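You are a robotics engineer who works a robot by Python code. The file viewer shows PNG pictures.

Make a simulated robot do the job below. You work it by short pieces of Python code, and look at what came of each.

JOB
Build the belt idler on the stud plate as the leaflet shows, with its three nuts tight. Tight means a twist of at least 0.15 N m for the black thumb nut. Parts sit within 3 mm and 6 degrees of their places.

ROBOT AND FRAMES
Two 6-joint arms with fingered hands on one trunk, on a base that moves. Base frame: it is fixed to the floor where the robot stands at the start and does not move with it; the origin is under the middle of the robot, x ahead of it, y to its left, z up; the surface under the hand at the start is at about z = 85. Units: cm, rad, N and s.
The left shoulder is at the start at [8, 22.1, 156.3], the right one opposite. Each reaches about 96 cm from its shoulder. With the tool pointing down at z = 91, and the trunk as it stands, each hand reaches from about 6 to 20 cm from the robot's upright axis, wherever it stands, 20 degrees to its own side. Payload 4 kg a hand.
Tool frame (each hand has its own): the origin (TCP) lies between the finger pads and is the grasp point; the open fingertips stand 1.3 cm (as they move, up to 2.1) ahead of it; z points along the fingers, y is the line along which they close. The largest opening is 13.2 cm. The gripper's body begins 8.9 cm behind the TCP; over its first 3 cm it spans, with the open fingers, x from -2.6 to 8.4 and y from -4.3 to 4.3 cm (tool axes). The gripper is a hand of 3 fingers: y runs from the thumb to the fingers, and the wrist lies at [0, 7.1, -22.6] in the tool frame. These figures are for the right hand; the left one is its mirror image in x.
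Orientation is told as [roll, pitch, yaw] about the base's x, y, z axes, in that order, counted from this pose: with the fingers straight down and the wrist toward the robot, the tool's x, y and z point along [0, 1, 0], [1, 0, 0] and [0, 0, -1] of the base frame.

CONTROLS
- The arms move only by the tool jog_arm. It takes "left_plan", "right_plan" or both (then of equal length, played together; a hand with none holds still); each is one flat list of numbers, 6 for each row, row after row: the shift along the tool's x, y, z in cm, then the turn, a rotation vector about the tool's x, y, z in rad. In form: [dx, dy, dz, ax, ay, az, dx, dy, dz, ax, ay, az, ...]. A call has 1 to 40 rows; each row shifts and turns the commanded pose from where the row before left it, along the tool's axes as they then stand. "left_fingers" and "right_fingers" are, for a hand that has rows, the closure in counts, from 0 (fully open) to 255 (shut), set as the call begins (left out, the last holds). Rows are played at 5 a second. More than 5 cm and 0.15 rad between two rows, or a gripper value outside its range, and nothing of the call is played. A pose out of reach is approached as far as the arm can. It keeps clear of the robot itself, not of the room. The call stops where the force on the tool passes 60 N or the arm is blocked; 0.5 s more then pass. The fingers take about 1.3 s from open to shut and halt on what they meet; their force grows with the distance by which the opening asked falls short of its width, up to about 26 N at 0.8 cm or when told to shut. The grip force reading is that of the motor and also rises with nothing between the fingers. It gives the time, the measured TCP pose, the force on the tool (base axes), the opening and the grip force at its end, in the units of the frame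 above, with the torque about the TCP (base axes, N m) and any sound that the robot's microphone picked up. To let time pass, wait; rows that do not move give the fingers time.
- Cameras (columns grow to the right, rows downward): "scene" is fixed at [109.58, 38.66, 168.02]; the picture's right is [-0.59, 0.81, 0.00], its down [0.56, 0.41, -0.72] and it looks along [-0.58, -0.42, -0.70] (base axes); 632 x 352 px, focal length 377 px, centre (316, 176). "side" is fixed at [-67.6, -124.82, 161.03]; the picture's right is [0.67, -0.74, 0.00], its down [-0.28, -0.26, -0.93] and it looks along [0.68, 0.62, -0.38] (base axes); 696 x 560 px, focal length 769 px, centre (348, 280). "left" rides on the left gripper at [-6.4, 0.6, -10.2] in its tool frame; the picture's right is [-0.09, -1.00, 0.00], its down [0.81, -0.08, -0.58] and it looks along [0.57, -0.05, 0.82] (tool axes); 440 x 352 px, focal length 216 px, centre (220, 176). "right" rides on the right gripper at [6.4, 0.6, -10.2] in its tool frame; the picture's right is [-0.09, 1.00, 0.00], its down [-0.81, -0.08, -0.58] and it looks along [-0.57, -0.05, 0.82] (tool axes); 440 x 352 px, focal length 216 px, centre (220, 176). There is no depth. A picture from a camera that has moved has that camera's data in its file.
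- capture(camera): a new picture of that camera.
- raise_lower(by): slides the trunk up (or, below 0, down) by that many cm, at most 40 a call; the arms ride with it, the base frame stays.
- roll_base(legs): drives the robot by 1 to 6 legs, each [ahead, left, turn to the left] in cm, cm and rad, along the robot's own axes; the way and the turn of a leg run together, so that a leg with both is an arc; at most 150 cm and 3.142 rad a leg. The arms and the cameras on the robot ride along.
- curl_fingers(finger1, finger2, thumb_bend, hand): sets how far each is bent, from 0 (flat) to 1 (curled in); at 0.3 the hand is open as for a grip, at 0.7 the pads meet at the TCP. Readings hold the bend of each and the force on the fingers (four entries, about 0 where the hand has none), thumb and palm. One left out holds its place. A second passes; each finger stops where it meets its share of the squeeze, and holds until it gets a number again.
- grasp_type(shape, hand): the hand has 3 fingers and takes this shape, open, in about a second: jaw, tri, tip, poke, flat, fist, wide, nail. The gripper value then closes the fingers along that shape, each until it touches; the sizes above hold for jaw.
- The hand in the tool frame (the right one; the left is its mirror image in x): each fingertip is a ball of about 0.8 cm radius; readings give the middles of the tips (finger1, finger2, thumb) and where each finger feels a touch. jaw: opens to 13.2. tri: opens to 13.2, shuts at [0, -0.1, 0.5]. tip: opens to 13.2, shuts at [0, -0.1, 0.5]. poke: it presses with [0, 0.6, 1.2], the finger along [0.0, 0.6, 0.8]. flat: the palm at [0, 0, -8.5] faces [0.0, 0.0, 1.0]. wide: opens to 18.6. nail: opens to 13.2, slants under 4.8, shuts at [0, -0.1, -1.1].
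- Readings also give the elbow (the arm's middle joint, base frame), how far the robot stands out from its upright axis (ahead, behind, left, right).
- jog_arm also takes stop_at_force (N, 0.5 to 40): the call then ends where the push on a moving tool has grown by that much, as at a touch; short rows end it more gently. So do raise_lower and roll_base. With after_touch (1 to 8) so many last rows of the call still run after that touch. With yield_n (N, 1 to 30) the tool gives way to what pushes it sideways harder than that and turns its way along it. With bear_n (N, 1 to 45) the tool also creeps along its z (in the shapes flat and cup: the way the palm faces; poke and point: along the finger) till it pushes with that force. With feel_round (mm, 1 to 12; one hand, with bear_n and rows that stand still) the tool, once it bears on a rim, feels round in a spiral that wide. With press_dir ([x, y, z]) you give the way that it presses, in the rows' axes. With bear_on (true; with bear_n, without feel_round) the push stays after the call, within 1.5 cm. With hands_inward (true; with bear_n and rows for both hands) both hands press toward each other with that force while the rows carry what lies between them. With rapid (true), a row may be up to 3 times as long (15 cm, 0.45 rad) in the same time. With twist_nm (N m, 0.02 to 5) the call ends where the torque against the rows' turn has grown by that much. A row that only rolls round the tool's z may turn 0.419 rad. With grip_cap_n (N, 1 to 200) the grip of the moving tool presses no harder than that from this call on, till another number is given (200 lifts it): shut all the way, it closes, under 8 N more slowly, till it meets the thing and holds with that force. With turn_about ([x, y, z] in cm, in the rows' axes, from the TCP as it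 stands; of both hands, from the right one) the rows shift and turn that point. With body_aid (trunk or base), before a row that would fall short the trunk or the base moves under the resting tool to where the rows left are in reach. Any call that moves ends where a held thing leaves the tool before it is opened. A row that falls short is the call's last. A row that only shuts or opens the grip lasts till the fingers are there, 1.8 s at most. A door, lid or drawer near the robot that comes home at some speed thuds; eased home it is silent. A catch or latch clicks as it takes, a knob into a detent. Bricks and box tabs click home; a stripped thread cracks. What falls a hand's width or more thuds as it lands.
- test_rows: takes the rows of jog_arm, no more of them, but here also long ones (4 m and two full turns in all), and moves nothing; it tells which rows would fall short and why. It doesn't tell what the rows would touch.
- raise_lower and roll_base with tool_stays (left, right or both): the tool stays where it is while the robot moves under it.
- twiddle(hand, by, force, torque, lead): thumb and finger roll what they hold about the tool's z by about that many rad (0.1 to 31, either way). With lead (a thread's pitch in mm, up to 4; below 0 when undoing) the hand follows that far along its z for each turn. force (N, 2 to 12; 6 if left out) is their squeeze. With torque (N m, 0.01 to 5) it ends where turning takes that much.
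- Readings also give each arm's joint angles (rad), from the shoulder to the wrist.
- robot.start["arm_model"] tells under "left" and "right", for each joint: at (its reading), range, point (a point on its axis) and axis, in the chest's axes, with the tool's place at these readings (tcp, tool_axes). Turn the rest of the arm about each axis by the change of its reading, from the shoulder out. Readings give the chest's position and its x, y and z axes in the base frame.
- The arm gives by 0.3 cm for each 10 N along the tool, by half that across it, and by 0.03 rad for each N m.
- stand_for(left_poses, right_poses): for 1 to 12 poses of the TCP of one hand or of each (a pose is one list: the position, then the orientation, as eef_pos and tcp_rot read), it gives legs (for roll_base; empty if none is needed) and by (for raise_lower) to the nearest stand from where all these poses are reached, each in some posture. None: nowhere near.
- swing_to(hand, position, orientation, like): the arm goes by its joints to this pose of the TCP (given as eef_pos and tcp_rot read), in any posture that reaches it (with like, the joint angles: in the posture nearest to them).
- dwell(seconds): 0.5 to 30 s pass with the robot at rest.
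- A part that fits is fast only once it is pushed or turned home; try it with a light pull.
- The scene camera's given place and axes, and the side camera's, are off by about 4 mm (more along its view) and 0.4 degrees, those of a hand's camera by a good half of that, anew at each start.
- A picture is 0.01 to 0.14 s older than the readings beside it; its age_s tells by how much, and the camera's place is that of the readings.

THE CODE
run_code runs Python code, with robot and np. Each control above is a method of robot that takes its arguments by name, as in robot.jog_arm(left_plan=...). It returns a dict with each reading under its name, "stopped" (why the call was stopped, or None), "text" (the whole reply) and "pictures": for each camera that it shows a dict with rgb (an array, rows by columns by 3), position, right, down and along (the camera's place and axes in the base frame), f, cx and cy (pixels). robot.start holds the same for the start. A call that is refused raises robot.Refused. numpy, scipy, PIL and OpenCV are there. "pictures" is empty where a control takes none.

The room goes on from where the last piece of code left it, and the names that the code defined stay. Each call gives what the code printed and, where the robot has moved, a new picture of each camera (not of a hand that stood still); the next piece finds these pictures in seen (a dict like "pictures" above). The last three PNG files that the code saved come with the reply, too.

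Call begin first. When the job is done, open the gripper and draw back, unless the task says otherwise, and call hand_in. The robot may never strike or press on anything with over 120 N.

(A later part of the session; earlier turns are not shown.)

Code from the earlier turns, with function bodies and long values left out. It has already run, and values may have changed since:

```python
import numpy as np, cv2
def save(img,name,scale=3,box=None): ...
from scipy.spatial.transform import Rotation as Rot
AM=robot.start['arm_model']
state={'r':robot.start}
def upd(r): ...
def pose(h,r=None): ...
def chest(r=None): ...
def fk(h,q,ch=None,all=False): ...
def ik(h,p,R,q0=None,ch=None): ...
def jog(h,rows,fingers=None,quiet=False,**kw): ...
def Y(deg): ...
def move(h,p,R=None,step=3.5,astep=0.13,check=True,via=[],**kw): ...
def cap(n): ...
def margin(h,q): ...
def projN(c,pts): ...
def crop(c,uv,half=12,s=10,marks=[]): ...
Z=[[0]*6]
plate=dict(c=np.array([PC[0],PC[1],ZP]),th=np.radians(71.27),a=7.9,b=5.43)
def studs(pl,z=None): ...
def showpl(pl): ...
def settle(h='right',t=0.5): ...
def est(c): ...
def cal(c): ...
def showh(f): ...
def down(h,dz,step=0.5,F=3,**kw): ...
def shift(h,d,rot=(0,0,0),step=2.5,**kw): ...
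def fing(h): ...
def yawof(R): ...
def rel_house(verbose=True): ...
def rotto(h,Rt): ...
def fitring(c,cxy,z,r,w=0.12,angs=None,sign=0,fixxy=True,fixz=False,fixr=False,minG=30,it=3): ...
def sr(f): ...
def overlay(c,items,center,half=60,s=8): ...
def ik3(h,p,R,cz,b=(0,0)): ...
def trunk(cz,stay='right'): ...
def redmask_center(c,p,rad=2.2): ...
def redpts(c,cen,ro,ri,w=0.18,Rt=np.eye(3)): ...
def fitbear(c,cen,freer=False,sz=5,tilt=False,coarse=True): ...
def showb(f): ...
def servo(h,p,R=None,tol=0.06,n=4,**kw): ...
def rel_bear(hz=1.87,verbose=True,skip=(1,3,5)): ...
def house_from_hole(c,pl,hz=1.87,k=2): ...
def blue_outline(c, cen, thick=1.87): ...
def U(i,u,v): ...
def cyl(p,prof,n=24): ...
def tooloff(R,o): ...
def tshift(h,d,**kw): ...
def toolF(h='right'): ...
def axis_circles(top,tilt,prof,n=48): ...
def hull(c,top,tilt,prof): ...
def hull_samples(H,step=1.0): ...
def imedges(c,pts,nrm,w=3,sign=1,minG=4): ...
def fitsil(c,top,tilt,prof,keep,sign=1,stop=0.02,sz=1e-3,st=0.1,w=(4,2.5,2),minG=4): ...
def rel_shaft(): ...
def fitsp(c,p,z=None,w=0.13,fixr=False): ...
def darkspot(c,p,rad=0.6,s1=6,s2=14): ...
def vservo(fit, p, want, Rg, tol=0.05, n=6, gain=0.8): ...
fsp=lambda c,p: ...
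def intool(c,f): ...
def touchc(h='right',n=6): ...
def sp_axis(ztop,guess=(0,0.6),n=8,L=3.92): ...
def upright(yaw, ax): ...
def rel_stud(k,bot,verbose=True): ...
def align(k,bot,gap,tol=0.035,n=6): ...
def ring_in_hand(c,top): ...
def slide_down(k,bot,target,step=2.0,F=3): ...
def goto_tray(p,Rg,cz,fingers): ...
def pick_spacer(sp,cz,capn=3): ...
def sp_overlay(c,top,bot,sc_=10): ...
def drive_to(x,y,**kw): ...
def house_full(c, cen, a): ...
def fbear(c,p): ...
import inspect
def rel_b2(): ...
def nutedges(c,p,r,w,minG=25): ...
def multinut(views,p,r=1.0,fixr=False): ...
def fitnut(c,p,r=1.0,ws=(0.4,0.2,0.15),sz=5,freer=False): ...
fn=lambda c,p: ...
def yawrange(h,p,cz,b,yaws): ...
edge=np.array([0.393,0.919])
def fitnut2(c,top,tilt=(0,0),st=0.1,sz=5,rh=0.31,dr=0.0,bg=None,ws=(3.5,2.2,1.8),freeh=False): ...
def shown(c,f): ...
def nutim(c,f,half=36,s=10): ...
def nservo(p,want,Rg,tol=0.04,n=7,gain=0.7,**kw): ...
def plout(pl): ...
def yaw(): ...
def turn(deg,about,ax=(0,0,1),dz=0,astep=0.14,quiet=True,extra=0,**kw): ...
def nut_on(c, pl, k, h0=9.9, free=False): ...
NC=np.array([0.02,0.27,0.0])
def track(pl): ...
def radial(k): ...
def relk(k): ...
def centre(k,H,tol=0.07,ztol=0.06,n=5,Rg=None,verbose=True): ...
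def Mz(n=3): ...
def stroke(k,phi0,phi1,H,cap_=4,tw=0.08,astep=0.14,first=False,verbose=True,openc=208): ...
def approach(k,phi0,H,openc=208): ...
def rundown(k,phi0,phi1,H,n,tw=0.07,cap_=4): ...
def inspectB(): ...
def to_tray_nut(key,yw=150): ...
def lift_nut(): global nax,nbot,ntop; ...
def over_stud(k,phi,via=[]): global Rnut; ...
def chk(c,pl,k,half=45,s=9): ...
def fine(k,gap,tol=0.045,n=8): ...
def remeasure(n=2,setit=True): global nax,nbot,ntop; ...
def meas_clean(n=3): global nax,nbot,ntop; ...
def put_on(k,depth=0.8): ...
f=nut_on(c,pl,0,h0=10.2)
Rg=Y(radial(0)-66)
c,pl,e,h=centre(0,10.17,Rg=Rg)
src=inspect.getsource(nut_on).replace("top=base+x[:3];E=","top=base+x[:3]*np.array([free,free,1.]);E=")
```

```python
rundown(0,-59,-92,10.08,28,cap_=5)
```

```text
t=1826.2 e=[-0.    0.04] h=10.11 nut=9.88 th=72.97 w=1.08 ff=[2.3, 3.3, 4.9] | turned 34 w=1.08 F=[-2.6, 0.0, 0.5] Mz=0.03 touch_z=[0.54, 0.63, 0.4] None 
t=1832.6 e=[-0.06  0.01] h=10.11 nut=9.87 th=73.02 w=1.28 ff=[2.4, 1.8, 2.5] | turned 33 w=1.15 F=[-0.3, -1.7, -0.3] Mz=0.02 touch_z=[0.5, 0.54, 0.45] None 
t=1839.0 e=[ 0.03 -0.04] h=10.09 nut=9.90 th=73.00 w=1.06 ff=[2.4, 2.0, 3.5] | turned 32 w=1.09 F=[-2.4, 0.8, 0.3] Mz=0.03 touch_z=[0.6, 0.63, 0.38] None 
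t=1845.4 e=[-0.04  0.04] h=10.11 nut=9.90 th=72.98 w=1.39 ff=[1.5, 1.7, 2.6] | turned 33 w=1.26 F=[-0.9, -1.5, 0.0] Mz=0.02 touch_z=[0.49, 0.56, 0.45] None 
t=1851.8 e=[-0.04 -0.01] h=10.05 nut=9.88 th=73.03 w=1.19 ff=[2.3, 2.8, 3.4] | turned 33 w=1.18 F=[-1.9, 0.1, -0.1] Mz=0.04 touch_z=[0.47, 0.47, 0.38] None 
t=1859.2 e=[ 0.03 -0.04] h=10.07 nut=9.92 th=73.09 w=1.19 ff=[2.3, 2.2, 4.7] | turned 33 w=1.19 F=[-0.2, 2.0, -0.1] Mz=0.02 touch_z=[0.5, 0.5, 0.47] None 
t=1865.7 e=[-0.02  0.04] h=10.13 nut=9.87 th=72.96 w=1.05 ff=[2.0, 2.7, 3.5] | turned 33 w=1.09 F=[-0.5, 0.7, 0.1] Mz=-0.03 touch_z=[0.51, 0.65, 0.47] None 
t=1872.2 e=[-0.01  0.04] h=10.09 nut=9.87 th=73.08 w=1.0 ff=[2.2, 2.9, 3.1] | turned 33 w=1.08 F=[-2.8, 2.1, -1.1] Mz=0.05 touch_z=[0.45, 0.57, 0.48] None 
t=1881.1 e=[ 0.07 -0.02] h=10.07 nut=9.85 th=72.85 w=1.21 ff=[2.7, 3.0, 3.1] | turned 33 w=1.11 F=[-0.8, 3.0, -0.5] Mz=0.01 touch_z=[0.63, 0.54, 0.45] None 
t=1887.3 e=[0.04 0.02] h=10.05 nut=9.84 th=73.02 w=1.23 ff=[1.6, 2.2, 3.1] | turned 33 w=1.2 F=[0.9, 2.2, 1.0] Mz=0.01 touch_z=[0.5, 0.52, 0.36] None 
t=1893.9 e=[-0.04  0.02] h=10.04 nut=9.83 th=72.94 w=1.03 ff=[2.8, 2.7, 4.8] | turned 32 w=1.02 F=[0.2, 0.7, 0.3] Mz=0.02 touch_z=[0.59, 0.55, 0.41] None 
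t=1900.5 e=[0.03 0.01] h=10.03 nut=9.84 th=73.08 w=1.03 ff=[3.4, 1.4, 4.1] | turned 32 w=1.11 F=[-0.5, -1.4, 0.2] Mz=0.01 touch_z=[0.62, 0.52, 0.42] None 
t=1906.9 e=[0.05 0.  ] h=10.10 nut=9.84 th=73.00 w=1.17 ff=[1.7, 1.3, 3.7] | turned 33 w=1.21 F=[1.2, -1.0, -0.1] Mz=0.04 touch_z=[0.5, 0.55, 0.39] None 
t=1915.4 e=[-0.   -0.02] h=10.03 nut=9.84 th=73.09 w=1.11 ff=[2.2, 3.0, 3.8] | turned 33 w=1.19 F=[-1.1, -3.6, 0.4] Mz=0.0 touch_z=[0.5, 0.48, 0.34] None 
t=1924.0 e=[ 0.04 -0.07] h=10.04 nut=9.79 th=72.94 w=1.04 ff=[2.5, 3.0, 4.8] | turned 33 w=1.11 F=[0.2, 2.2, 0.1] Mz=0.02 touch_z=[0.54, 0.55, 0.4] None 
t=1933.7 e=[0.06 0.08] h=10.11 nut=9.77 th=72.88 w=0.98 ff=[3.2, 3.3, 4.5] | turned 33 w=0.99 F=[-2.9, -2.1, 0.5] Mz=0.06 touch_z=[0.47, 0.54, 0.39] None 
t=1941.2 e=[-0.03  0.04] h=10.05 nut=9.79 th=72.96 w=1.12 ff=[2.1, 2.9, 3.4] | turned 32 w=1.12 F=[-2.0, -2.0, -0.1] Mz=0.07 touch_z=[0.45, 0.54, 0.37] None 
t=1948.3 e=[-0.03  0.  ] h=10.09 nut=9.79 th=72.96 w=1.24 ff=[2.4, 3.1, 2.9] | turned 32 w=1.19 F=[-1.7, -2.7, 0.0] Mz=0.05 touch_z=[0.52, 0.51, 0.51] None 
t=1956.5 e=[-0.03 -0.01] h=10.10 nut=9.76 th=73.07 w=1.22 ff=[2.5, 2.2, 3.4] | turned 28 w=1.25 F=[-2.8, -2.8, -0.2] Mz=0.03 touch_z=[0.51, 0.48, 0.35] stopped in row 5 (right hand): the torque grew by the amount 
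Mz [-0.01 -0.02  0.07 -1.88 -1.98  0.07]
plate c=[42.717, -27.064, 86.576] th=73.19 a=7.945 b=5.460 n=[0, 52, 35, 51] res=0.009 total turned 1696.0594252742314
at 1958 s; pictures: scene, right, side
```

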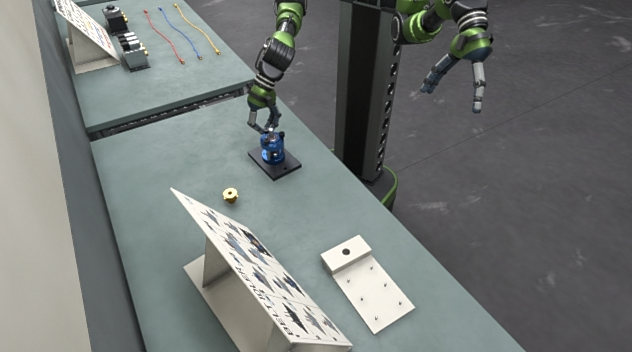

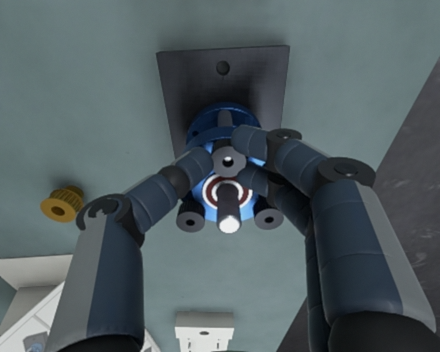

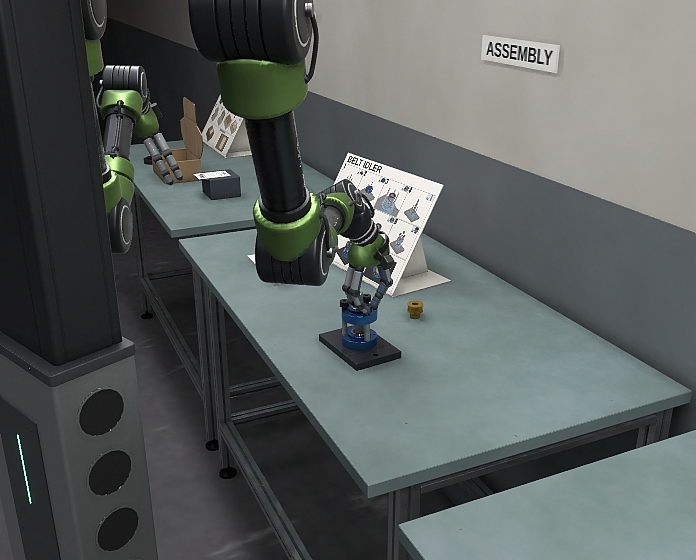

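```python
jog('right',Z*3,fingers=208,quiet=True)
upd(robot.grasp_type(shape='poke',hand='left'));fing('left');print(state['r']['left_bend'],pose('left'))
s=cap('scene');L=robot.capture(camera='left')['pictures']['left']
pL=pose('left')[0]
s2=cap('side')
save(np.hstack([crop(s,projN(s,pL+[0,0,5]),60,5),crop(s2,projN(s2,pL+[0,0,5]),60,5),cv2.resize(L['rgb'],(750,600))[:,75:675]]),'a.png',1)
```

```text
tips [[-1.18, 1.46, -2.13], [1.22, 1.33, -2.05], [0.03, 2.73, -1.32]] ff [0.0, 0.1, 0.0, 0.1, 0.1, 0.1] touch None
[0.74, 0.74, 0.72] (array([ 29.76,  19.66, 120.18]), array([[ 0.82, -0.38,  0.42],
       [-0.42, -0.91,  0.  ],
       [ 0.38, -0.18, -0.91]]))
at 1961 s; pictures: scene, right, left, side, a.png
```

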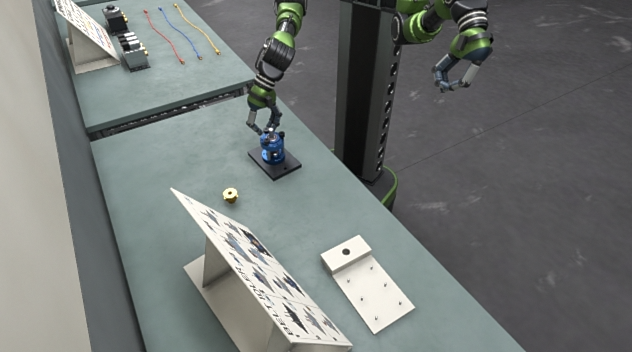

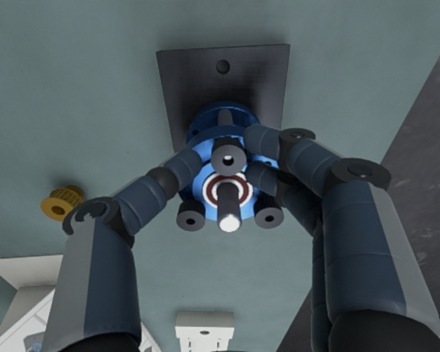

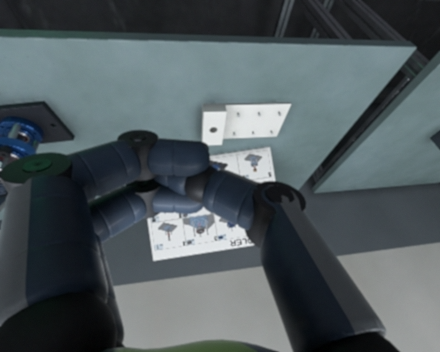

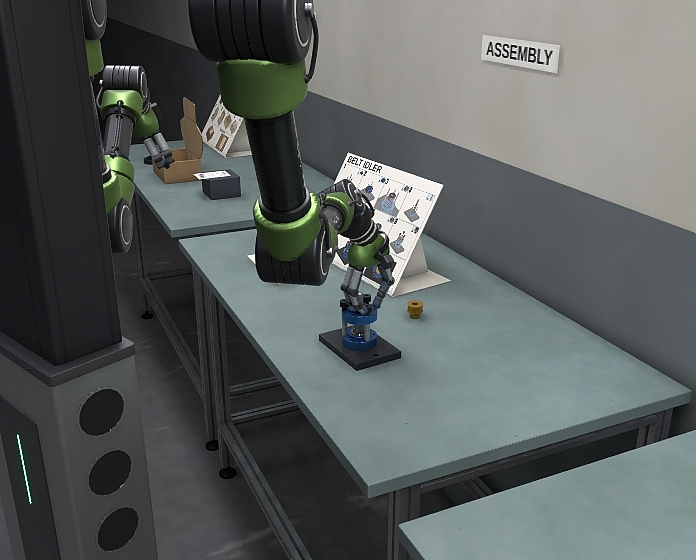

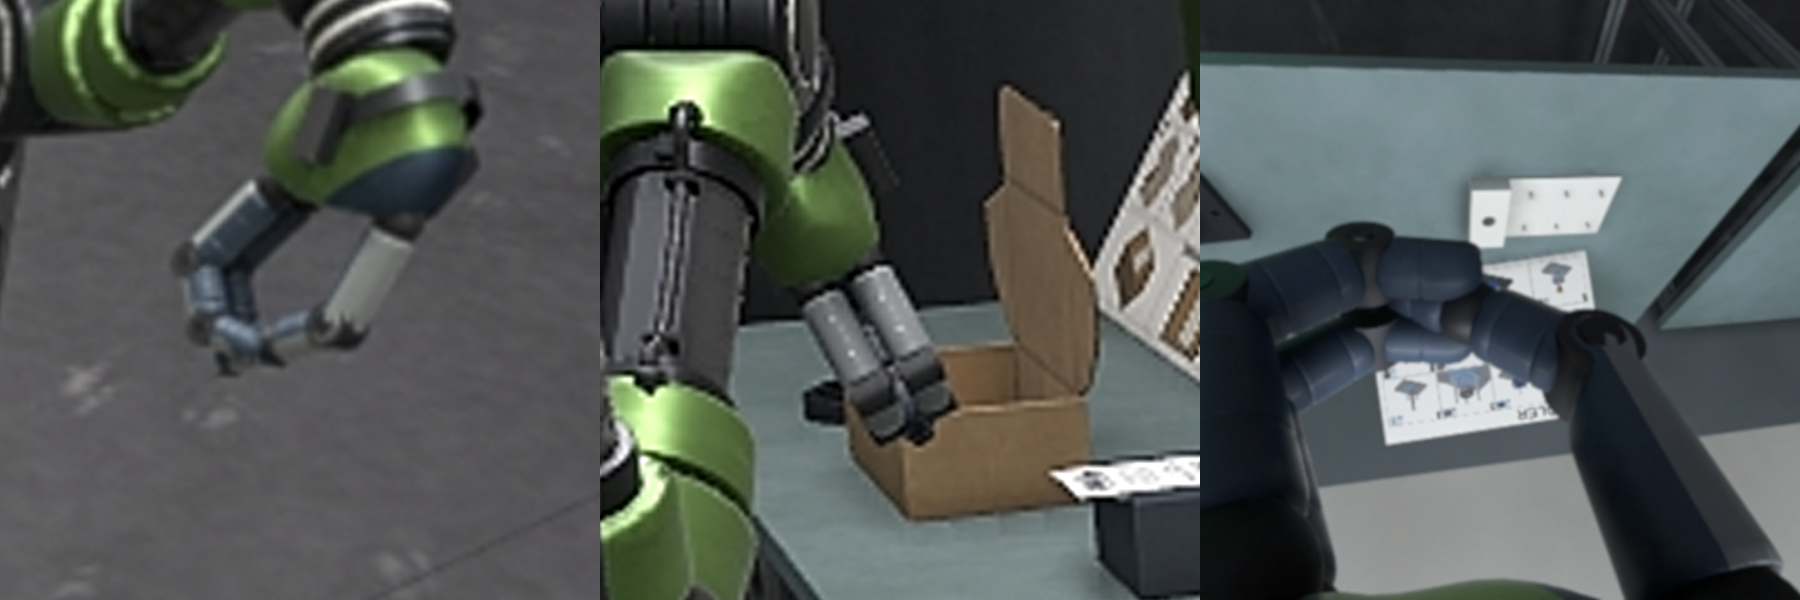

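```python
settle(t=1.5);fing('left')
upd(robot.grasp_type(shape='jaw',hand='left'));fing('left')
jog('left',Z*8,fingers=240);fing('left')
def seg(a,b,r,n=None):
    a=np.array(a,float);b=np.array(b,float);n=n or max(2,int(np.linalg.norm(b-a)/(r*0.8))+1)
    return [np.r_[a+(b-a)*t,r] for t in np.linspace(0,1,n)]
def hand_spheres(h,tipy):
    S=[]
    for x,sg in ((1.2,1),(-1.2,1),(0,-1)):
        P=[(x,sg*tipy,0.5),(x,sg*(tipy+1.9),-1.4),(x,sg*(tipy+3.2),-4.0),(x,sg*3.2,-9.5)]
        S+=seg(P[0],P[1],0.95)+seg(P[1],P[2],1.2)+seg(P[2],P[3],1.3)
    S+=seg((0,0,-12.5),(0,7.1,-22.6),4.8)+seg((6.6,0.6,-10.8),(6.0,1.5,-14),2.4)
    S=np.array(S)
    if h=='left': S[:,0]*=-1
    return S
def arm_spheres(h,p,R,q,ch,tipy):
    S=hand_spheres(h,tipy).copy();S[:,:3]=p+S[:,:3]@R.T
    pts=fk(h,q,ch,True)[2]
    return S,np.array(seg(pts[5],pts[3],5.3)+seg(pts[3],pts[1],6.3))
def mind(A,B): return (np.linalg.norm(A[:,None,:3]-B[None,:,:3],axis=-1)-A[:,None,3]-B[None,:,3]).min()
def asm_clear(S):
    r=np.linalg.norm(S[:,:2]-plate['c'][:2],axis=1);dr=np.maximum(r-4.2,0);dz=np.maximum(S[:,2]-98,0)
    return (np.hypot(dr,dz)-S[:,3]).min()
def right_sweep(k,phis,ch):
    out=[];q=[0,0.2,0,1.5,-0.6,-1.4,-1.6]
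    for ph in phis:
        R=Y(radial(k)+ph);p=np.r_[studs(plate)[k][:2],96.6]
        q,e=ik('right',p,R,q,ch)
        if e>0.05 or margin('right',q)<0.04: return None
        out+=list(arm_spheres('right',p,R,q,ch,1.8))
    return np.vstack(out)
def left_pose(uv,yw,tilt,taz):
    th=plate['th'];u=np.array([np.cos(th),np.sin(th),0]);v=np.array([-u[1],u[0],0])
    a=np.radians(taz);R=Rot.from_rotvec(np.radians(tilt)*np.array([-np.sin(a),np.cos(a),0])).as_matrix()@Y(yw)   # wrist leans toward azimuth taz
    tips=np.array([[1.2,1.1,0.5],[-1.2,1.1,0.5],[0,-1.2,0.4]])@R.T;low=tips[tips[:,2].argmin()]
    p=plate['c']+uv[0]*u+uv[1]*v+[0,0,0.9]-low
    return p,R
def search_left(b,cz,SW,top=6):
    ch=(np.array([0.4+b[0],0.2+b[1],cz]),np.eye(3));res=[];q0=[0,0.2,0,1.5,0.6,-1.4,1.6]
    for yw in range(-230,-100,15):
        for tilt,taz in [(t,a) for t in (20,30,40) for a in (50,75,100,125,150)]:
            for uv in ((6.7,2.6),):
                p,R=left_pose(uv,yw,tilt,taz)
                S=hand_spheres('left',1.1).copy();S[:,:3]=p+S[:,:3]@R.T
                ca=asm_clear(S);far=np.linalg.norm(S[:,:3]-p,axis=1)>3.2;ct=(S[far,2]-S[far,3]).min()-86.5
                if ca<1.0 or ct<1.0 or mind(S,SW)<2: continue
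                q,e=ik('left',p,R,q0,ch)
                if e>0.05 or margin('left',q)<0.12: continue
                S,A=arm_spheres('left',p,R,q,ch,1.1);cr=mind(np.vstack([S,A]),SW);ce=(A[:,2]-A[:,3]).min()-88
                res.append((min(ca*2,ct*2,cr,ce,margin('left',q)*20),yw,tilt,taz,uv,round(ca,1),round(ct,1),round(cr,1),round(ce,1),round(margin('left',q),2),q.round(2)))
    res.sort(key=lambda x:-x[0])
    for x in res[:top]: print(x)
    return res
b=state['r']['robot x, y, heading'][:2]
for cz in (156,150):
    ch=(np.array([0.4+b[0],0.2+b[1],cz]),np.eye(3));SW=right_sweep(0,(-60,-75,-92),ch);print('cz',cz,SW is not None)
    if SW is not None: search_left(b,cz,SW)
```

```text
tips [[-1.19, 1.38, -2.19], [1.16, 1.4, -2.22], [-0.01, 2.6, -1.41]] ff [0.0, 0.0, 0.0, 0.0, 0.1, 0.0] touch None
  tips [[-1.28, 6.68, 0.77], [1.22, 6.8, 0.72], [-0.04, -7.21, 0.53]] ff [0.0, 0.1, 0.0, 0.0, 0.0, 0.1] touch None
t=1968.3 left pos [ 29.77  19.59 120.24] rot [0.396, 0.177, -1.969] F [-0.7, 0.1, -0.3] M [0.01, -0.01, 0.01] w 0.71 gf 0.1 stopped: None
  tips [[-1.16, 1.14, 0.58], [1.21, 1.15, 0.43], [-0.01, -1.3, 0.38]] ff [0.0, 0.0, 0.0, 0.0, 0.0, 0.0] touch None
cz 156 True
cz 150 True
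at 1968 s; pictures: scene, left, side
```

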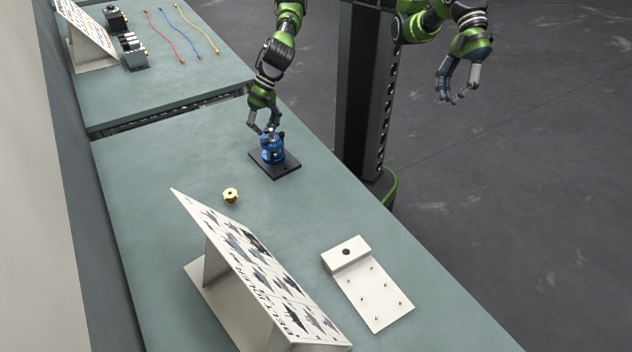

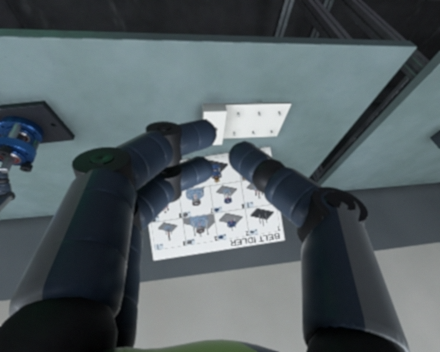

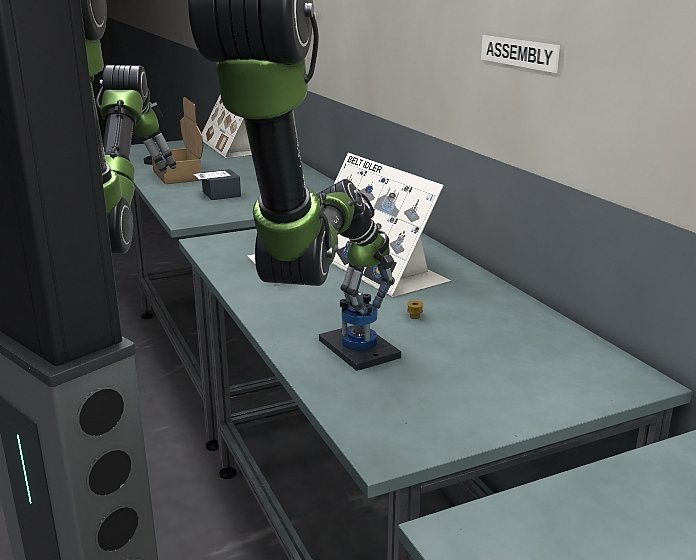

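```python
ch=(np.array([0.4+b[0],0.2+b[1],150]),np.eye(3));SW=right_sweep(0,(-60,-75,-92),ch)
for yw in (-200,-170,-140,-110):
    for tilt,taz in ((25,75),(35,100),(35,140)):
        p,R=left_pose((6.7,2.6),yw,tilt,taz)
        S=hand_spheres('left',1.1).copy();S[:,:3]=p+S[:,:3]@R.T
        far=np.linalg.norm(S[:,:3]-p,axis=1)>3.2
        q,e=ik('left',p,R,[0,0.2,0,1.5,0.6,-1.4,1.6],ch)
        print(yw,tilt,taz,'ca',round(asm_clear(S),1),'ct',round((S[far,2]-S[far,3]).min()-86.5,1),'cr',round(mind(S,SW),1),'e',round(e,2),'m',round(margin('left',q),2),q.round(2),'wrist',(p+R@[0,7.1,-22.6]).round(0))
print(AM['left']['range'],state['r']['left_joint angles'])
```

```text
-200 25 75 ca 0.1 ct 1.4 cr 7.1 e 0.0 m 0.29 [ 0.01  0.21  0.    1.3   0.69 -0.98  2.71] wrist [ 39.  -9. 109.]
-200 35 100 ca 0.3 ct 0.7 cr 8.1 e 0.0 m 0.58 [ 0.08  0.1   0.    1.35  1.06 -0.84  2.42] wrist [ 34.  -6. 105.]
-200 35 140 ca 0.1 ct 0.3 cr 4.9 e 0.0 m 0.98 [-0.04 -0.09  0.    1.5   1.23 -0.44  2.03] wrist [ 27. -11. 103.]
-170 25 75 ca -0.2 ct 1.2 cr 6.0 e 5.2 m 0.0 [ 0.05  0.24  0.    1.21  0.6  -0.9   3.  ] wrist [ 39. -12. 110.]
-170 35 100 ca 0.1 ct 1.3 cr 7.0 e 2.38 m 0.0 [ 0.07  0.1   0.    1.34  0.77 -0.71  3.  ] wrist [ 34.  -9. 107.]
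-170 35 140 ca -0.1 ct 0.6 cr 5.4 e 1.87 m 0.0 [-0.06 -0.09  0.    1.5   0.63 -0.24  3.  ] wrist [ 27. -14. 105.]
-140 25 75 ca -0.0 ct 0.7 cr 4.5 e 13.88 m 0.0 [ 0.15  0.2   0.    1.1   0.82 -0.78  3.  ] wrist [ 38. -15. 111.]
-140 35 100 ca 0.4 ct 0.7 cr 6.0 e 9.91 m 0.0 [ 0.15  0.15  0.    1.1   1.03 -0.59  3.  ] wrist [ 36. -11. 109.]
-140 35 140 ca -0.1 ct 1.1 cr 5.4 e 0.0 m 0.23 [-0.18 -0.05  0.    1.55  2.63  0.63  1.38] wrist [ 28. -16. 106.]
-110 25 75 ca -1.3 ct 0.6 cr 2.4 e 0.52 m 0.0 [-0.17  0.32  0.    1.24  2.86  1.49  1.42] wrist [ 42. -18. 112.]
-110 35 100 ca -0.7 ct 0.3 cr 4.3 e 2.94 m 0.0 [-0.17  0.14  0.    1.46  2.86  1.3   1.55] wrist [ 37. -13. 110.]
-110 35 140 ca 0.2 ct 1.1 cr 5.1 e 0.0 m 0.22 [-0.19  0.01  0.    1.54  2.65  1.01  1.77] wrist [ 31. -17. 108.]
[[-1.8675, 1.8675], [-1.15192, 2.16421], [0.0, 0.0], [0.03491, 2.56563], [-2.86234, 2.86234], [-2.00713, 2.00713], [-3.00197, 3.00197]] [0.761, 0.049, 0.0, 2.26, -0.033, -1.36, -2.627]
at 1968 s; pictures: none, as the robot has not moved
```

```python
def asm_clear(S):
    r=np.linalg.norm(S[:,:2]-plate['c'][:2],axis=1)
    a=np.hypot(np.maximum(r-3.85,0),np.maximum(S[:,2]-94.4,0));b_=np.hypot(np.maximum(r-4.2,0),np.maximum(S[:,2]-98,0)+np.maximum(95-S[:,2],0))
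    return (np.minimum(a,b_)-S[:,3]).min()
def search_left(b,cz,SW,top=6,uvs=((6.8,3.9),(6.8,-3.9))):
    ch=(np.array([0.4+b[0],0.2+b[1],cz]),np.eye(3));res=[];q0=[0,0.2,0,1.5,0.6,-1.2,2.0]
    for yw in range(-260,-150,12):
        for tilt,taz in [(t,a) for t in (15,22,30) for a in (25,50,75,100,125,150)]:
            for uv in uvs:
                p,R=left_pose(uv,yw,tilt,taz)
                S=hand_spheres('left',1.1).copy();S[:,:3]=p+S[:,:3]@R.T
                ca=asm_clear(S);far=np.linalg.norm(S[:,:3]-p,axis=1)>3.2;ct=(S[far,2]-S[far,3]).min()-86.5
                if ca<0.7 or ct<0.7 or mind(S,SW)<2: continue
                q,e=ik('left',p,R,q0,ch)
                if e>0.05 or margin('left',q)<0.12: continue
                S,A=arm_spheres('left',p,R,q,ch,1.1);cr=mind(np.vstack([S,A]),SW);ce=(A[:,2]-A[:,3]).min()-88
                res.append((round(min(ca*3,ct*4,cr,ce,margin('left',q)*20),2),yw,tilt,taz,uv,round(ca,1),round(ct,1),round(cr,1),round(ce,1),round(margin('left',q),2),q.round(2)))
    res.sort(key=lambda x:-x[0])
    for x in res[:top]: print(*x)
    return res
for cz in (156,151):
    ch=(np.array([0.4+b[0],0.2+b[1],cz]),np.eye(3));SW=right_sweep(0,(-60,-75,-92),ch);print('A cz',cz,SW is not None)
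    if SW is not None: search_left(b,cz,SW,4)
for s_ in (5,12,19):
  for cz in (156,151):
    bb=edge*s_-np.array([1.0,-0.4]);ch=(np.array([0.4+bb[0],0.2+bb[1],cz]),np.eye(3))
    SB=right_sweep(1,(90,75,60),ch);SC=right_sweep(2,(-42,-58,-74),ch);print('BC s',s_,'cz',cz,SB is not None,SC is not None)
    if SB is not None and SC is not None: search_left(bb,cz,np.vstack([SB,SC]),3)
```

```text
A cz 156 True
4.12 -212 15 150 (6.8, 3.9) 1.6 1.1 4.1 14.9 0.81 [-0.07  0.05  0.    1.31  0.74 -0.6   2.19]
3.65 -200 22 25 (6.8, 3.9) 1.5 0.9 5.9 17.6 0.2 [-0.06  0.33  0.    1.02  0.4  -1.03  2.8 ]
3.56 -200 30 100 (6.8, 3.9) 1.2 0.9 7.2 13.1 0.73 [ 0.06  0.11  0.    1.18  1.08 -0.74  2.28]
3.49 -188 30 100 (6.8, 3.9) 1.2 1.1 7.5 13.7 0.39 [ 0.03  0.1   0.    1.21  0.89 -0.64  2.62]
A cz 151 True
4.12 -212 15 150 (6.8, 3.9) 1.6 1.1 4.1 14.9 0.65 [-0.07  0.02  0.    1.5   0.62 -0.72  2.35]
3.91 -260 15 100 (6.8, -3.9) 1.6 1.1 3.9 14.9 0.51 [-0.    0.54  0.    0.76  1.   -1.27  1.44]
3.56 -200 30 100 (6.8, 3.9) 1.2 0.9 7.2 13.1 0.53 [ 0.06  0.07  0.    1.39  0.94 -0.82  2.47]
3.51 -200 30 50 (6.8, -3.9) 1.2 1.2 6.3 15.7 0.32 [-0.03  0.66  0.    0.57  0.71 -0.94  2.66]
BC s 5 cz 156 True False
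BC s 5 cz 151 True False
BC s 12 cz 156 True True
BC s 12 cz 151 True False
BC s 19 cz 156 True True
BC s 19 cz 151 True True
at 1968 s; pictures: none, as the robot has not moved
```

```python
def cur_spheres(h,tipy):
    p,R=pose(h);q=np.array(state['r'][h+'_joint angles']);return np.vstack(arm_spheres(h,p,R,q,chest(),tipy))
def path_check(h,wps,tipy=1.1):
    other=cur_spheres('right' if h=='left' else 'left',1.8);p,R=pose(h);q=np.array(state['r'][h+'_joint angles']);worst=[9,9,9,9]
    for p1,R1 in wps:
        rv=Rot.from_matrix(R.T@R1).as_rotvec()
        for t in np.linspace(0,1,9)[1:]:
            pp=p+(np.array(p1)-p)*t;RR=R@Rot.from_rotvec(rv*t).as_matrix();q,e=ik(h,pp,RR,q)
            S=np.vstack(arm_spheres(h,pp,RR,q,chest(),tipy))
            worst=[min(worst[0],mind(S,other)),min(worst[1],asm_clear(S)),min(worst[2],margin(h,q)),min(worst[3],-e)]
        p,R=np.array(p1),R1
    print('path: other arm %.1f assembly %.1f margin %.2f ik err %.2f'%tuple(worst));return worst
pLh,RLh=left_pose((6.8,3.9),-203,25,100)
u_=np.array([np.cos(plate['th']),np.sin(plate['th']),0])
wps=[(np.array([36,2,112.]),left_pose((6.8,3.9),-175,20,130)[1]),(pLh+[0,0,10]+6*u_,RLh),(pLh+[0,0,4]+1.0*u_,RLh)]
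print(pLh);w=path_check('left',wps)
if w[0]>2 and w[1]>1 and w[2]>0.05 and w[3]>-0.1:
    move('left',*wps[-1],via=wps[:-1],fingers=255)
    fing('left')
    L=robot.capture(camera='left')['pictures']['left'];s=cap('scene');s2=cap('side')
    save(np.hstack([crop(s,projN(s,pLh+[0,0,5]),50,7),crop(s2,projN(s2,pLh+[0,0,5]),70,5)]),'a.png',1)
```

```text
[ 41.43 -20.61  88.55]
path: other arm 2.9 assembly 1.8 margin 0.00 ik err -9.52
at 1968 s; pictures: none, as the robot has not moved
```

```python
def search_left2(b,cz,SW,top=6,uvs=((6.8,3.9),(6.8,-3.9)),yaws=range(-230,-80,12),q0=[0,0.2,0,1.5,-0.6,-1.0,-2.0],tilts=(15,22,30,38),tazs=(25,50,75,100,125,150,175),crmin=2):
    ch=(np.array([0.4+b[0],0.2+b[1],cz]),np.eye(3));res=[]
    for yw in yaws:
        for tilt,taz in [(t,a) for t in tilts for a in tazs]:
            for uv in uvs:
                p,R=left_pose(uv,yw,tilt,taz)
                S=hand_spheres('left',1.1).copy();S[:,:3]=p+S[:,:3]@R.T
                ca=asm_clear(S);far=np.linalg.norm(S[:,:3]-p,axis=1)>3.2;ct=(S[far,2]-S[far,3]).min()-86.5
                if ca<0.7 or ct<0.7 or mind(S,SW)<crmin: continue
                q,e=ik('left',p,R,q0,ch)
                if e>0.05 or margin('left',q)<0.12 or abs(q[5])<0.25: continue
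                S,A=arm_spheres('left',p,R,q,ch,1.1);cr=mind(np.vstack([S,A]),SW);ce=(A[:,2]-A[:,3]).min()-88
                res.append((round(min(ca*3,ct*4,cr,ce,margin('left',q)*20),2),yw,tilt,taz,uv,round(ca,1),round(ct,1),round(cr,1),round(ce,1),round(margin('left',q),2),q.round(2)))
    res.sort(key=lambda x:-x[0])
    for x in res[:top]: print(*x)
    return res
cz=state['r']['chest position'][2];print(cz)
ch=chest();SW=right_sweep(0,(-60,-75,-92),ch)
res=search_left2(b,cz,SW,10)
```

```text
156.58
4.29 -134 38 125 (6.8, 3.9) 1.4 1.4 6.3 13.7 1.06 [-0.08  0.01  0.    1.31 -0.23 -0.51 -1.87]
3.93 -158 22 75 (6.8, 3.9) 1.9 1.0 5.6 17.3 0.44 [-0.1   0.16  0.    1.23  0.02 -0.85 -2.56]
3.92 -146 38 125 (6.8, 3.9) 1.3 1.2 6.6 13.0 0.82 [-0.06 -0.01  0.    1.3  -0.07 -0.37 -2.19]
3.83 -98 38 150 (6.8, 3.9) 1.4 1.0 5.5 14.4 1.08 [-0.23  0.    0.    1.34 -0.66 -0.93 -0.96]
3.64 -122 38 125 (6.8, 3.9) 1.4 0.9 6.2 14.4 1.06 [-0.08  0.03  0.    1.31 -0.28 -0.66 -1.67]
3.52 -146 22 75 (6.8, 3.9) 1.4 0.9 4.0 17.7 0.72 [-0.13  0.18  0.    1.21 -0.13 -0.95 -2.28]
3.47 -146 30 100 (6.8, 3.9) 1.2 1.1 6.2 15.9 0.66 [-0.05  0.14  0.    1.22  0.03 -0.71 -2.34]
3.46 -146 38 100 (6.8, 3.9) 1.3 0.9 6.8 14.5 0.49 [ 0.02  0.14  0.    1.18  0.28 -0.65 -2.52]
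3.46 -146 38 100 (6.8, -3.9) 1.2 0.9 6.3 14.5 0.51 [-0.03  0.39  0.    0.81  0.28 -0.53 -2.49]
3.43 -146 30 125 (6.8, 3.9) 1.1 1.3 6.0 14.6 0.95 [-0.12  0.02  0.    1.32 -0.28 -0.52 -2.05]
at 1968 s; pictures: none, as the robot has not moved
```

```python
pLh,RLh=left_pose((6.8,3.9),-152,27,95)
wps=[(np.array([38,2,110.]),left_pose((6.8,3.9),-135,22,120)[1]),(pLh+[0,0,10]+6*u_,RLh),(pLh+[0,0,4]+1.0*u_,RLh)]
print(pLh);w=path_check('left',wps)
def showhold():
    s=cap('scene');s2=cap('side');P=plate['c']+6.8*u_+3.9*np.array([-u_[1],u_[0],0])
    save(np.hstack([crop(s,projN(s,pLh+[0,0,5]),50,8,[(projN(s,plout(plate)),(255,255,0))]),crop(s2,projN(s2,pLh+[0,0,5]),66.7,6)[:800,:800]]),'a.png',1)
if w[0]>2 and w[1]>1 and w[2]>0.05 and w[3]>-0.1:
    move('left',*wps[-1],via=wps[:-1],fingers=255)
    fing('left');showhold()
```

```text
[ 42.46 -19.67  88.17]
path: other arm 5.9 assembly 1.7 margin 0.34 ik err -0.00
t=1972.9 left pos [ 42.76 -18.63  92.13] rot [0.435, -0.172, -2.692] F [-0.4, -0.2, -0.6] M [0.01, 0.02, 0.0] w 0.02 gf 25.4 stopped: None
  tips [[-1.19, 0.32, 0.3], [1.28, 0.11, 0.32], [0.03, 0.11, -0.01]] ff [0.0, 0.0, 0.1, 0.0, 0.0, 0.0] touch None
at 1973 s; pictures: scene, left, side, a.png
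```

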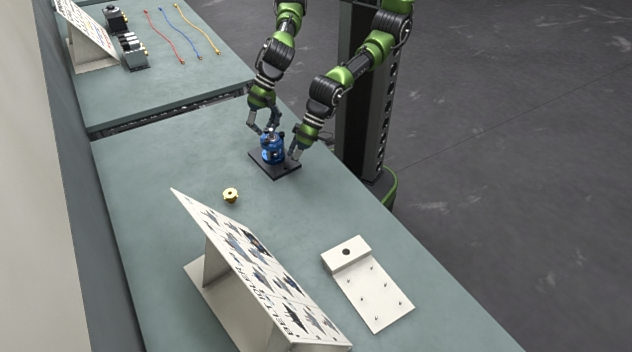

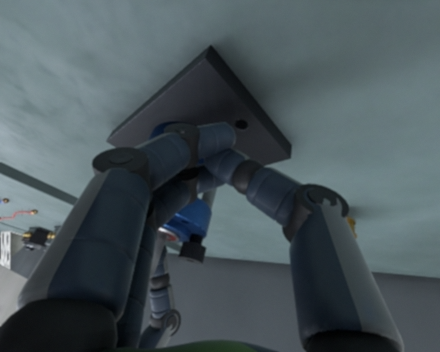

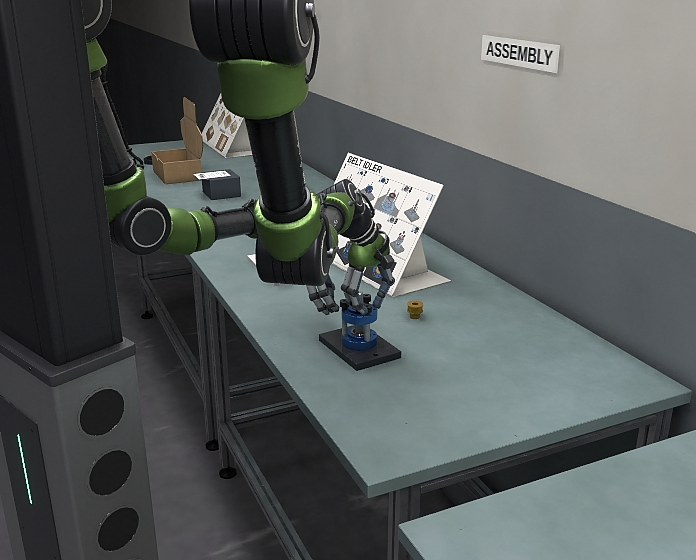

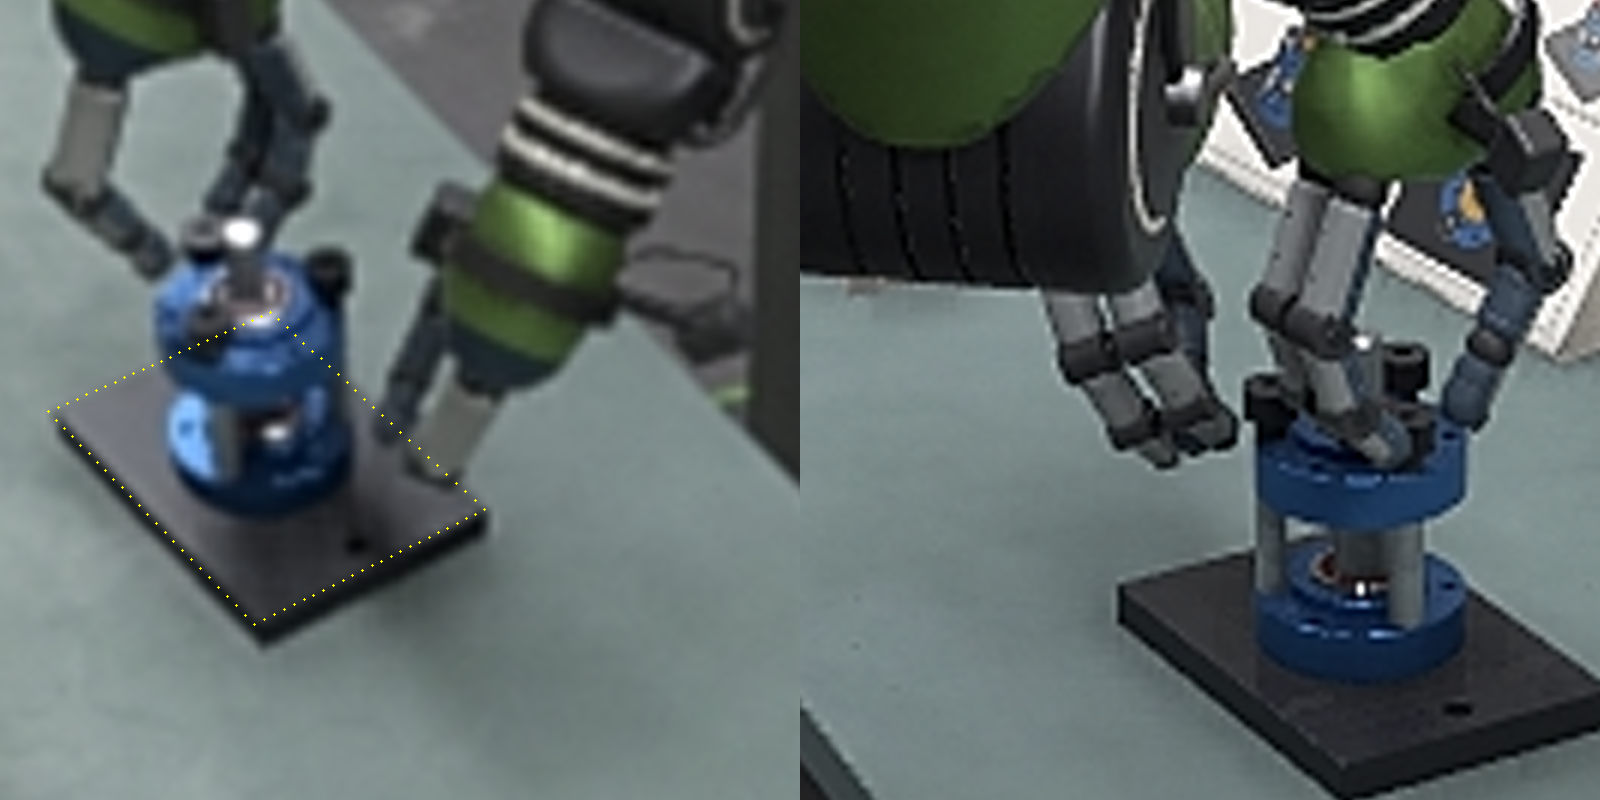

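```python
def hold_plate(R,uv=(6.7,3.6),N=15):
    th=plate['th'];u=np.array([np.cos(th),np.sin(th),0]);v=np.array([-u[1],u[0],0])
    tips=np.array(state['r']['left_fingertips'])@R.T;low=tips[tips[:,2].argmin()]
    p=plate['c']+uv[0]*u+uv[1]*v+[0,0,1.0]-low
    S=hand_spheres('left',0.3).copy();S[:,:3]=p+S[:,:3]@R.T;print('asm clear',round(asm_clear(S),2),'target',p.round(2))
    move('left',p+[0,0,1.2],R,step=0.8,stop_at_force=4,quiet=True)
    r=shift('left',[0,0,-1.8],step=0.15,stop_at_force=4);fing('left')
    pd=pose('left')[1].T@np.array([0,0,-1.])
    r=jog('left',Z*10,bear_n=N,press_dir=[float(x) for x in pd],bear_on=True);fing('left');print(r['text'].split('\n')[-2:],r.get('left_mean force'))
    t=[x for x in r.get('left_touch') or [] if x]
    pp,RR=pose('left')
    for x in t: w_=pp+RR@np.array(x)-plate['c'];print('  touch u,v,z',round(w_@u,2),round(w_@v,2),round(w_[2],2))
hold_plate(RLh)
c,pl,e,h=relk(0);print(showpl(pl),e,h,state['r']['left_mean force'])
showhold()
```

```text
asm clear 0.71 target [ 42.03 -20.27  88.23]
t=1977.4 left pos [ 42.17 -20.33  88.39] rot [0.436, -0.186, -2.692] F [0.0, -0.1, 0.9] M [-0.02, 0.03, 0.03] w 0.02 gf 25.4 stopped: stopped in row 10 (left hand): the force on the tool changed by as much as was asked; the commanded pose now lies on the row's line, as far along as the tool got
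  tips [[-1.19, 0.32, 0.3], [1.28, 0.11, 0.32], [0.03, 0.11, -0.01]] ff [0.1, 0.0, 0.0, 0.0, 0.1, 0.0] touch None
t=1979.5 left pos [ 42.17 -20.24  88.27] rot [0.436, -0.184, -2.691] F [-3.4, -1.8, 14.6] M [0.04, 0.15, 0.02] w 0.02 gf 26.2 stopped: None
  tips [[-1.2, 0.21, 0.21], [1.28, 0.11, 0.32], [0.03, 0.11, -0.01]] ff [24.4, 0.0, 0.0, 0.1, 0.1, 0.0] touch [[-1.19, -0.02, 0.68], None, None]
['chest position: [-14.7, -32.25, 156.62]', 'chest axes: [[1.0, 0.0023, -0.0007], [-0.0023, 1.0, 0.0], [0.0007, 0.0, 1.0]]'] [-2.8, -1.84, 14.2]
  touch u,v,z 6.83 3.17 0.65
c=[42.673, -27.162, 86.502] th=73.28 a=7.945 b=5.460 n=[0, 52, 31, 45] res=0.009 [0.05 0.09] 10.113194069813858 [-2.96, -1.95, 14.94]
at 1980 s; pictures: scene, left, side, a.png
```

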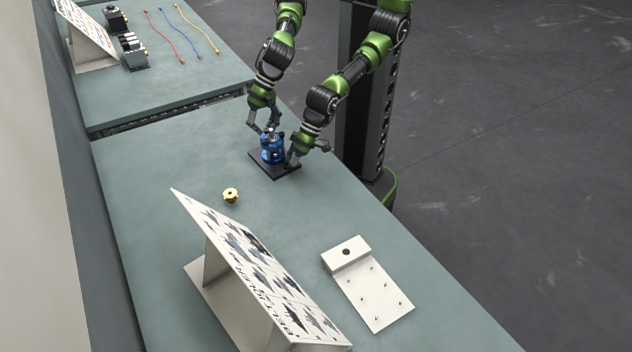

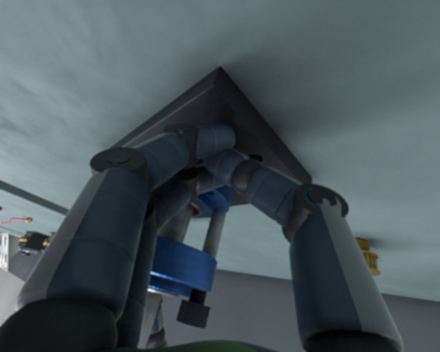

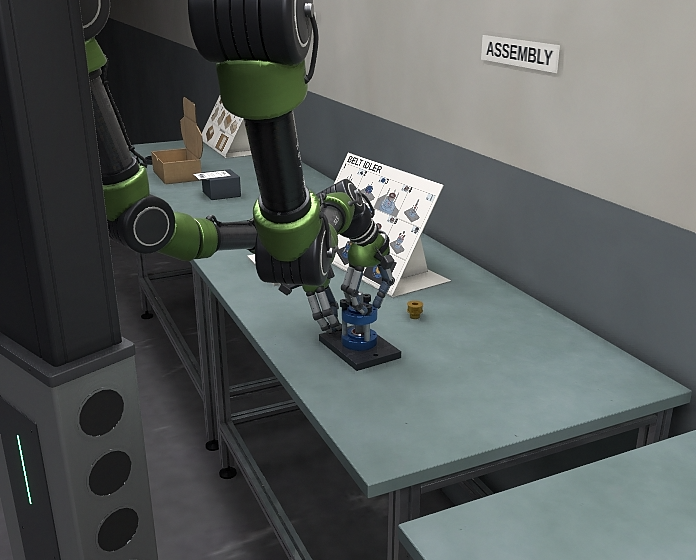

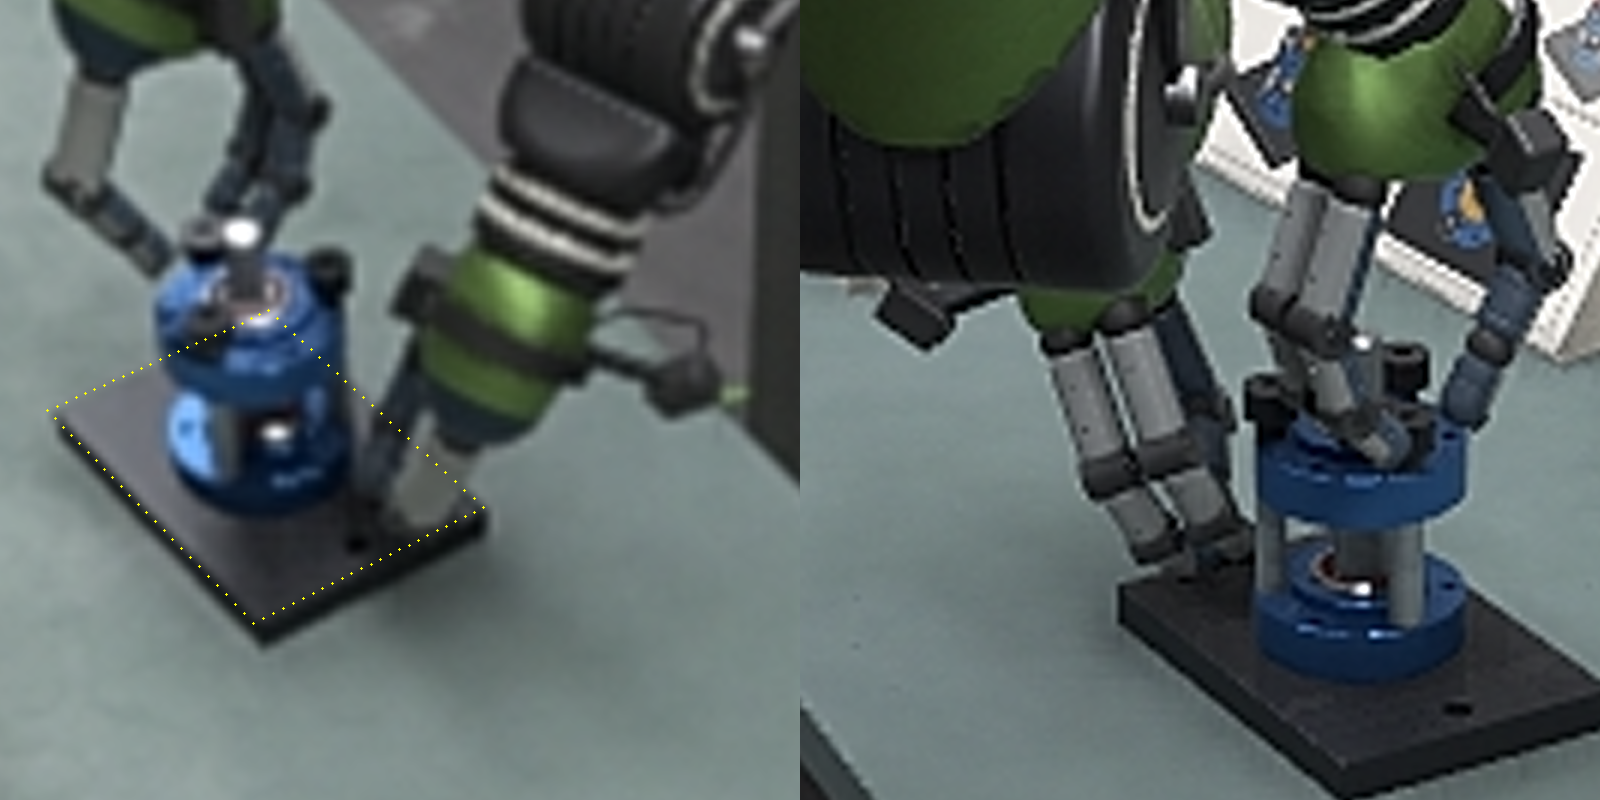

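```python
def Tq(n=4):
    m=Mz(n);R=pose('right')[1];r_=R@np.array([NC[0],NC[1],0.5])/100
    return (m[:3]-np.cross(r_,m[3:]))[2],m[3:]
def tighten(k,phi0,phi1,H,cap_=20,target=0.24,step=5,bias=(0,0)):
    jog('right',Z*3,fingers=208,quiet=True)
    back=(radial(k)+phi0-yaw()+180)%360-180
    if abs(back)>1: turn(-back,NC)
    c,pl,e,h=centre(k,H,n=6,tol=0.06,verbose=False);f=nut_on(c,pl,k,h0=9.77)
    t0,_=Tq(3)
    r=jog('right',Z*6,fingers=255,grip_cap_n=cap_,quiet=True)
    t,F=Tq(2);print(f"e={e.round(2)} h={h:.2f} nut={f['h']:.2f} th={np.degrees(pl['th']):.2f} zero={t0:.3f} gripped T={t:.3f} F={F.round(1)} w={r['right_gripper_width']}");fing('right')
    y0=yaw();best=0
    while (yaw()-radial(k)-phi1+180)%360-180>step*0.6:
        r=turn(step,NC,astep=0.03,twist_nm=0.2)
        t,F=Tq(3);best=max(best,t);rr=state['r']
        print(f"   turned {(y0-yaw()+180)%360-180:.1f} T={t:.3f} F={F.round(1)} w={rr['right_gripper_width']} ff={[rr['right_finger forces'][i] for i in (0,1,4)]} tz={[x[2] if x else None for x in (rr.get('right_touch') or [])]} Lz={rr['left_mean force'][2]}",r['stopped'] and r['stopped'][:50],r.get('sound') or '')
        if t>=target: break
    c,pl,e,h=relk(k);print('plate',showpl(pl));return best,c
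best,c=tighten(0,-60,-90,10.06)
save((255*(crop(c,(225,150),80,5)/255.)**0.7).astype(np.uint8),'a.png',1)
```

```text
e=[-0.01 -0.04] h=10.05 nut=9.75 th=73.05 zero=0.007 gripped T=0.002 F=[-1.9  0.3  0. ] w=1.11
  tips [[1.21, 1.39, 0.57], [-1.21, 1.29, 0.51], [0.0, -1.27, 0.28]] ff [8.9, 8.3, 0.0, 0.1, 12.6, 0.0] touch [[0.77, 0.99, 0.54], [-0.69, 0.93, 0.45], [-0.06, -0.63, 0.32]]
   turned 4.8 T=0.055 F=[-2.2  1.3  0. ] w=1.13 ff=[12.8, 10.4, 16.9] tz=[0.59, 0.52, 0.22] Lz=15.03 None 
   turned 9.8 T=0.031 F=[-2.   0.1 -0. ] w=1.14 ff=[13.6, 9.8, 17.5] tz=[0.42, 0.45, 0.35] Lz=14.56 None 
   turned 14.8 T=0.056 F=[-2.  -0.2  0.2] w=1.15 ff=[14.2, 9.9, 18.1] tz=[0.52, 0.49, 0.28] Lz=14.19 None 
   turned 19.8 T=0.052 F=[1.3 1.9 0.2] w=1.14 ff=[12.4, 9.8, 19.6] tz=[0.53, 0.51, 0.33] Lz=14.84 None 
   turned 24.7 T=0.058 F=[ 1.4  1.6 -0.1] w=1.11 ff=[12.6, 9.5, 19.4] tz=[0.43, 0.55, 0.31] Lz=14.51 None 
   turned 30.0 T=0.065 F=[1.7 2.9 0.1] w=1.13 ff=[12.4, 10.2, 19.0] tz=[0.53, 0.49, 0.29] Lz=15.64 None 
plate c=[42.705, -27.125, 86.526] th=73.17 a=7.945 b=5.460 n=[0, 52, 34, 47] res=0.009
at 2005 s; pictures: scene, right, side, a.png
```

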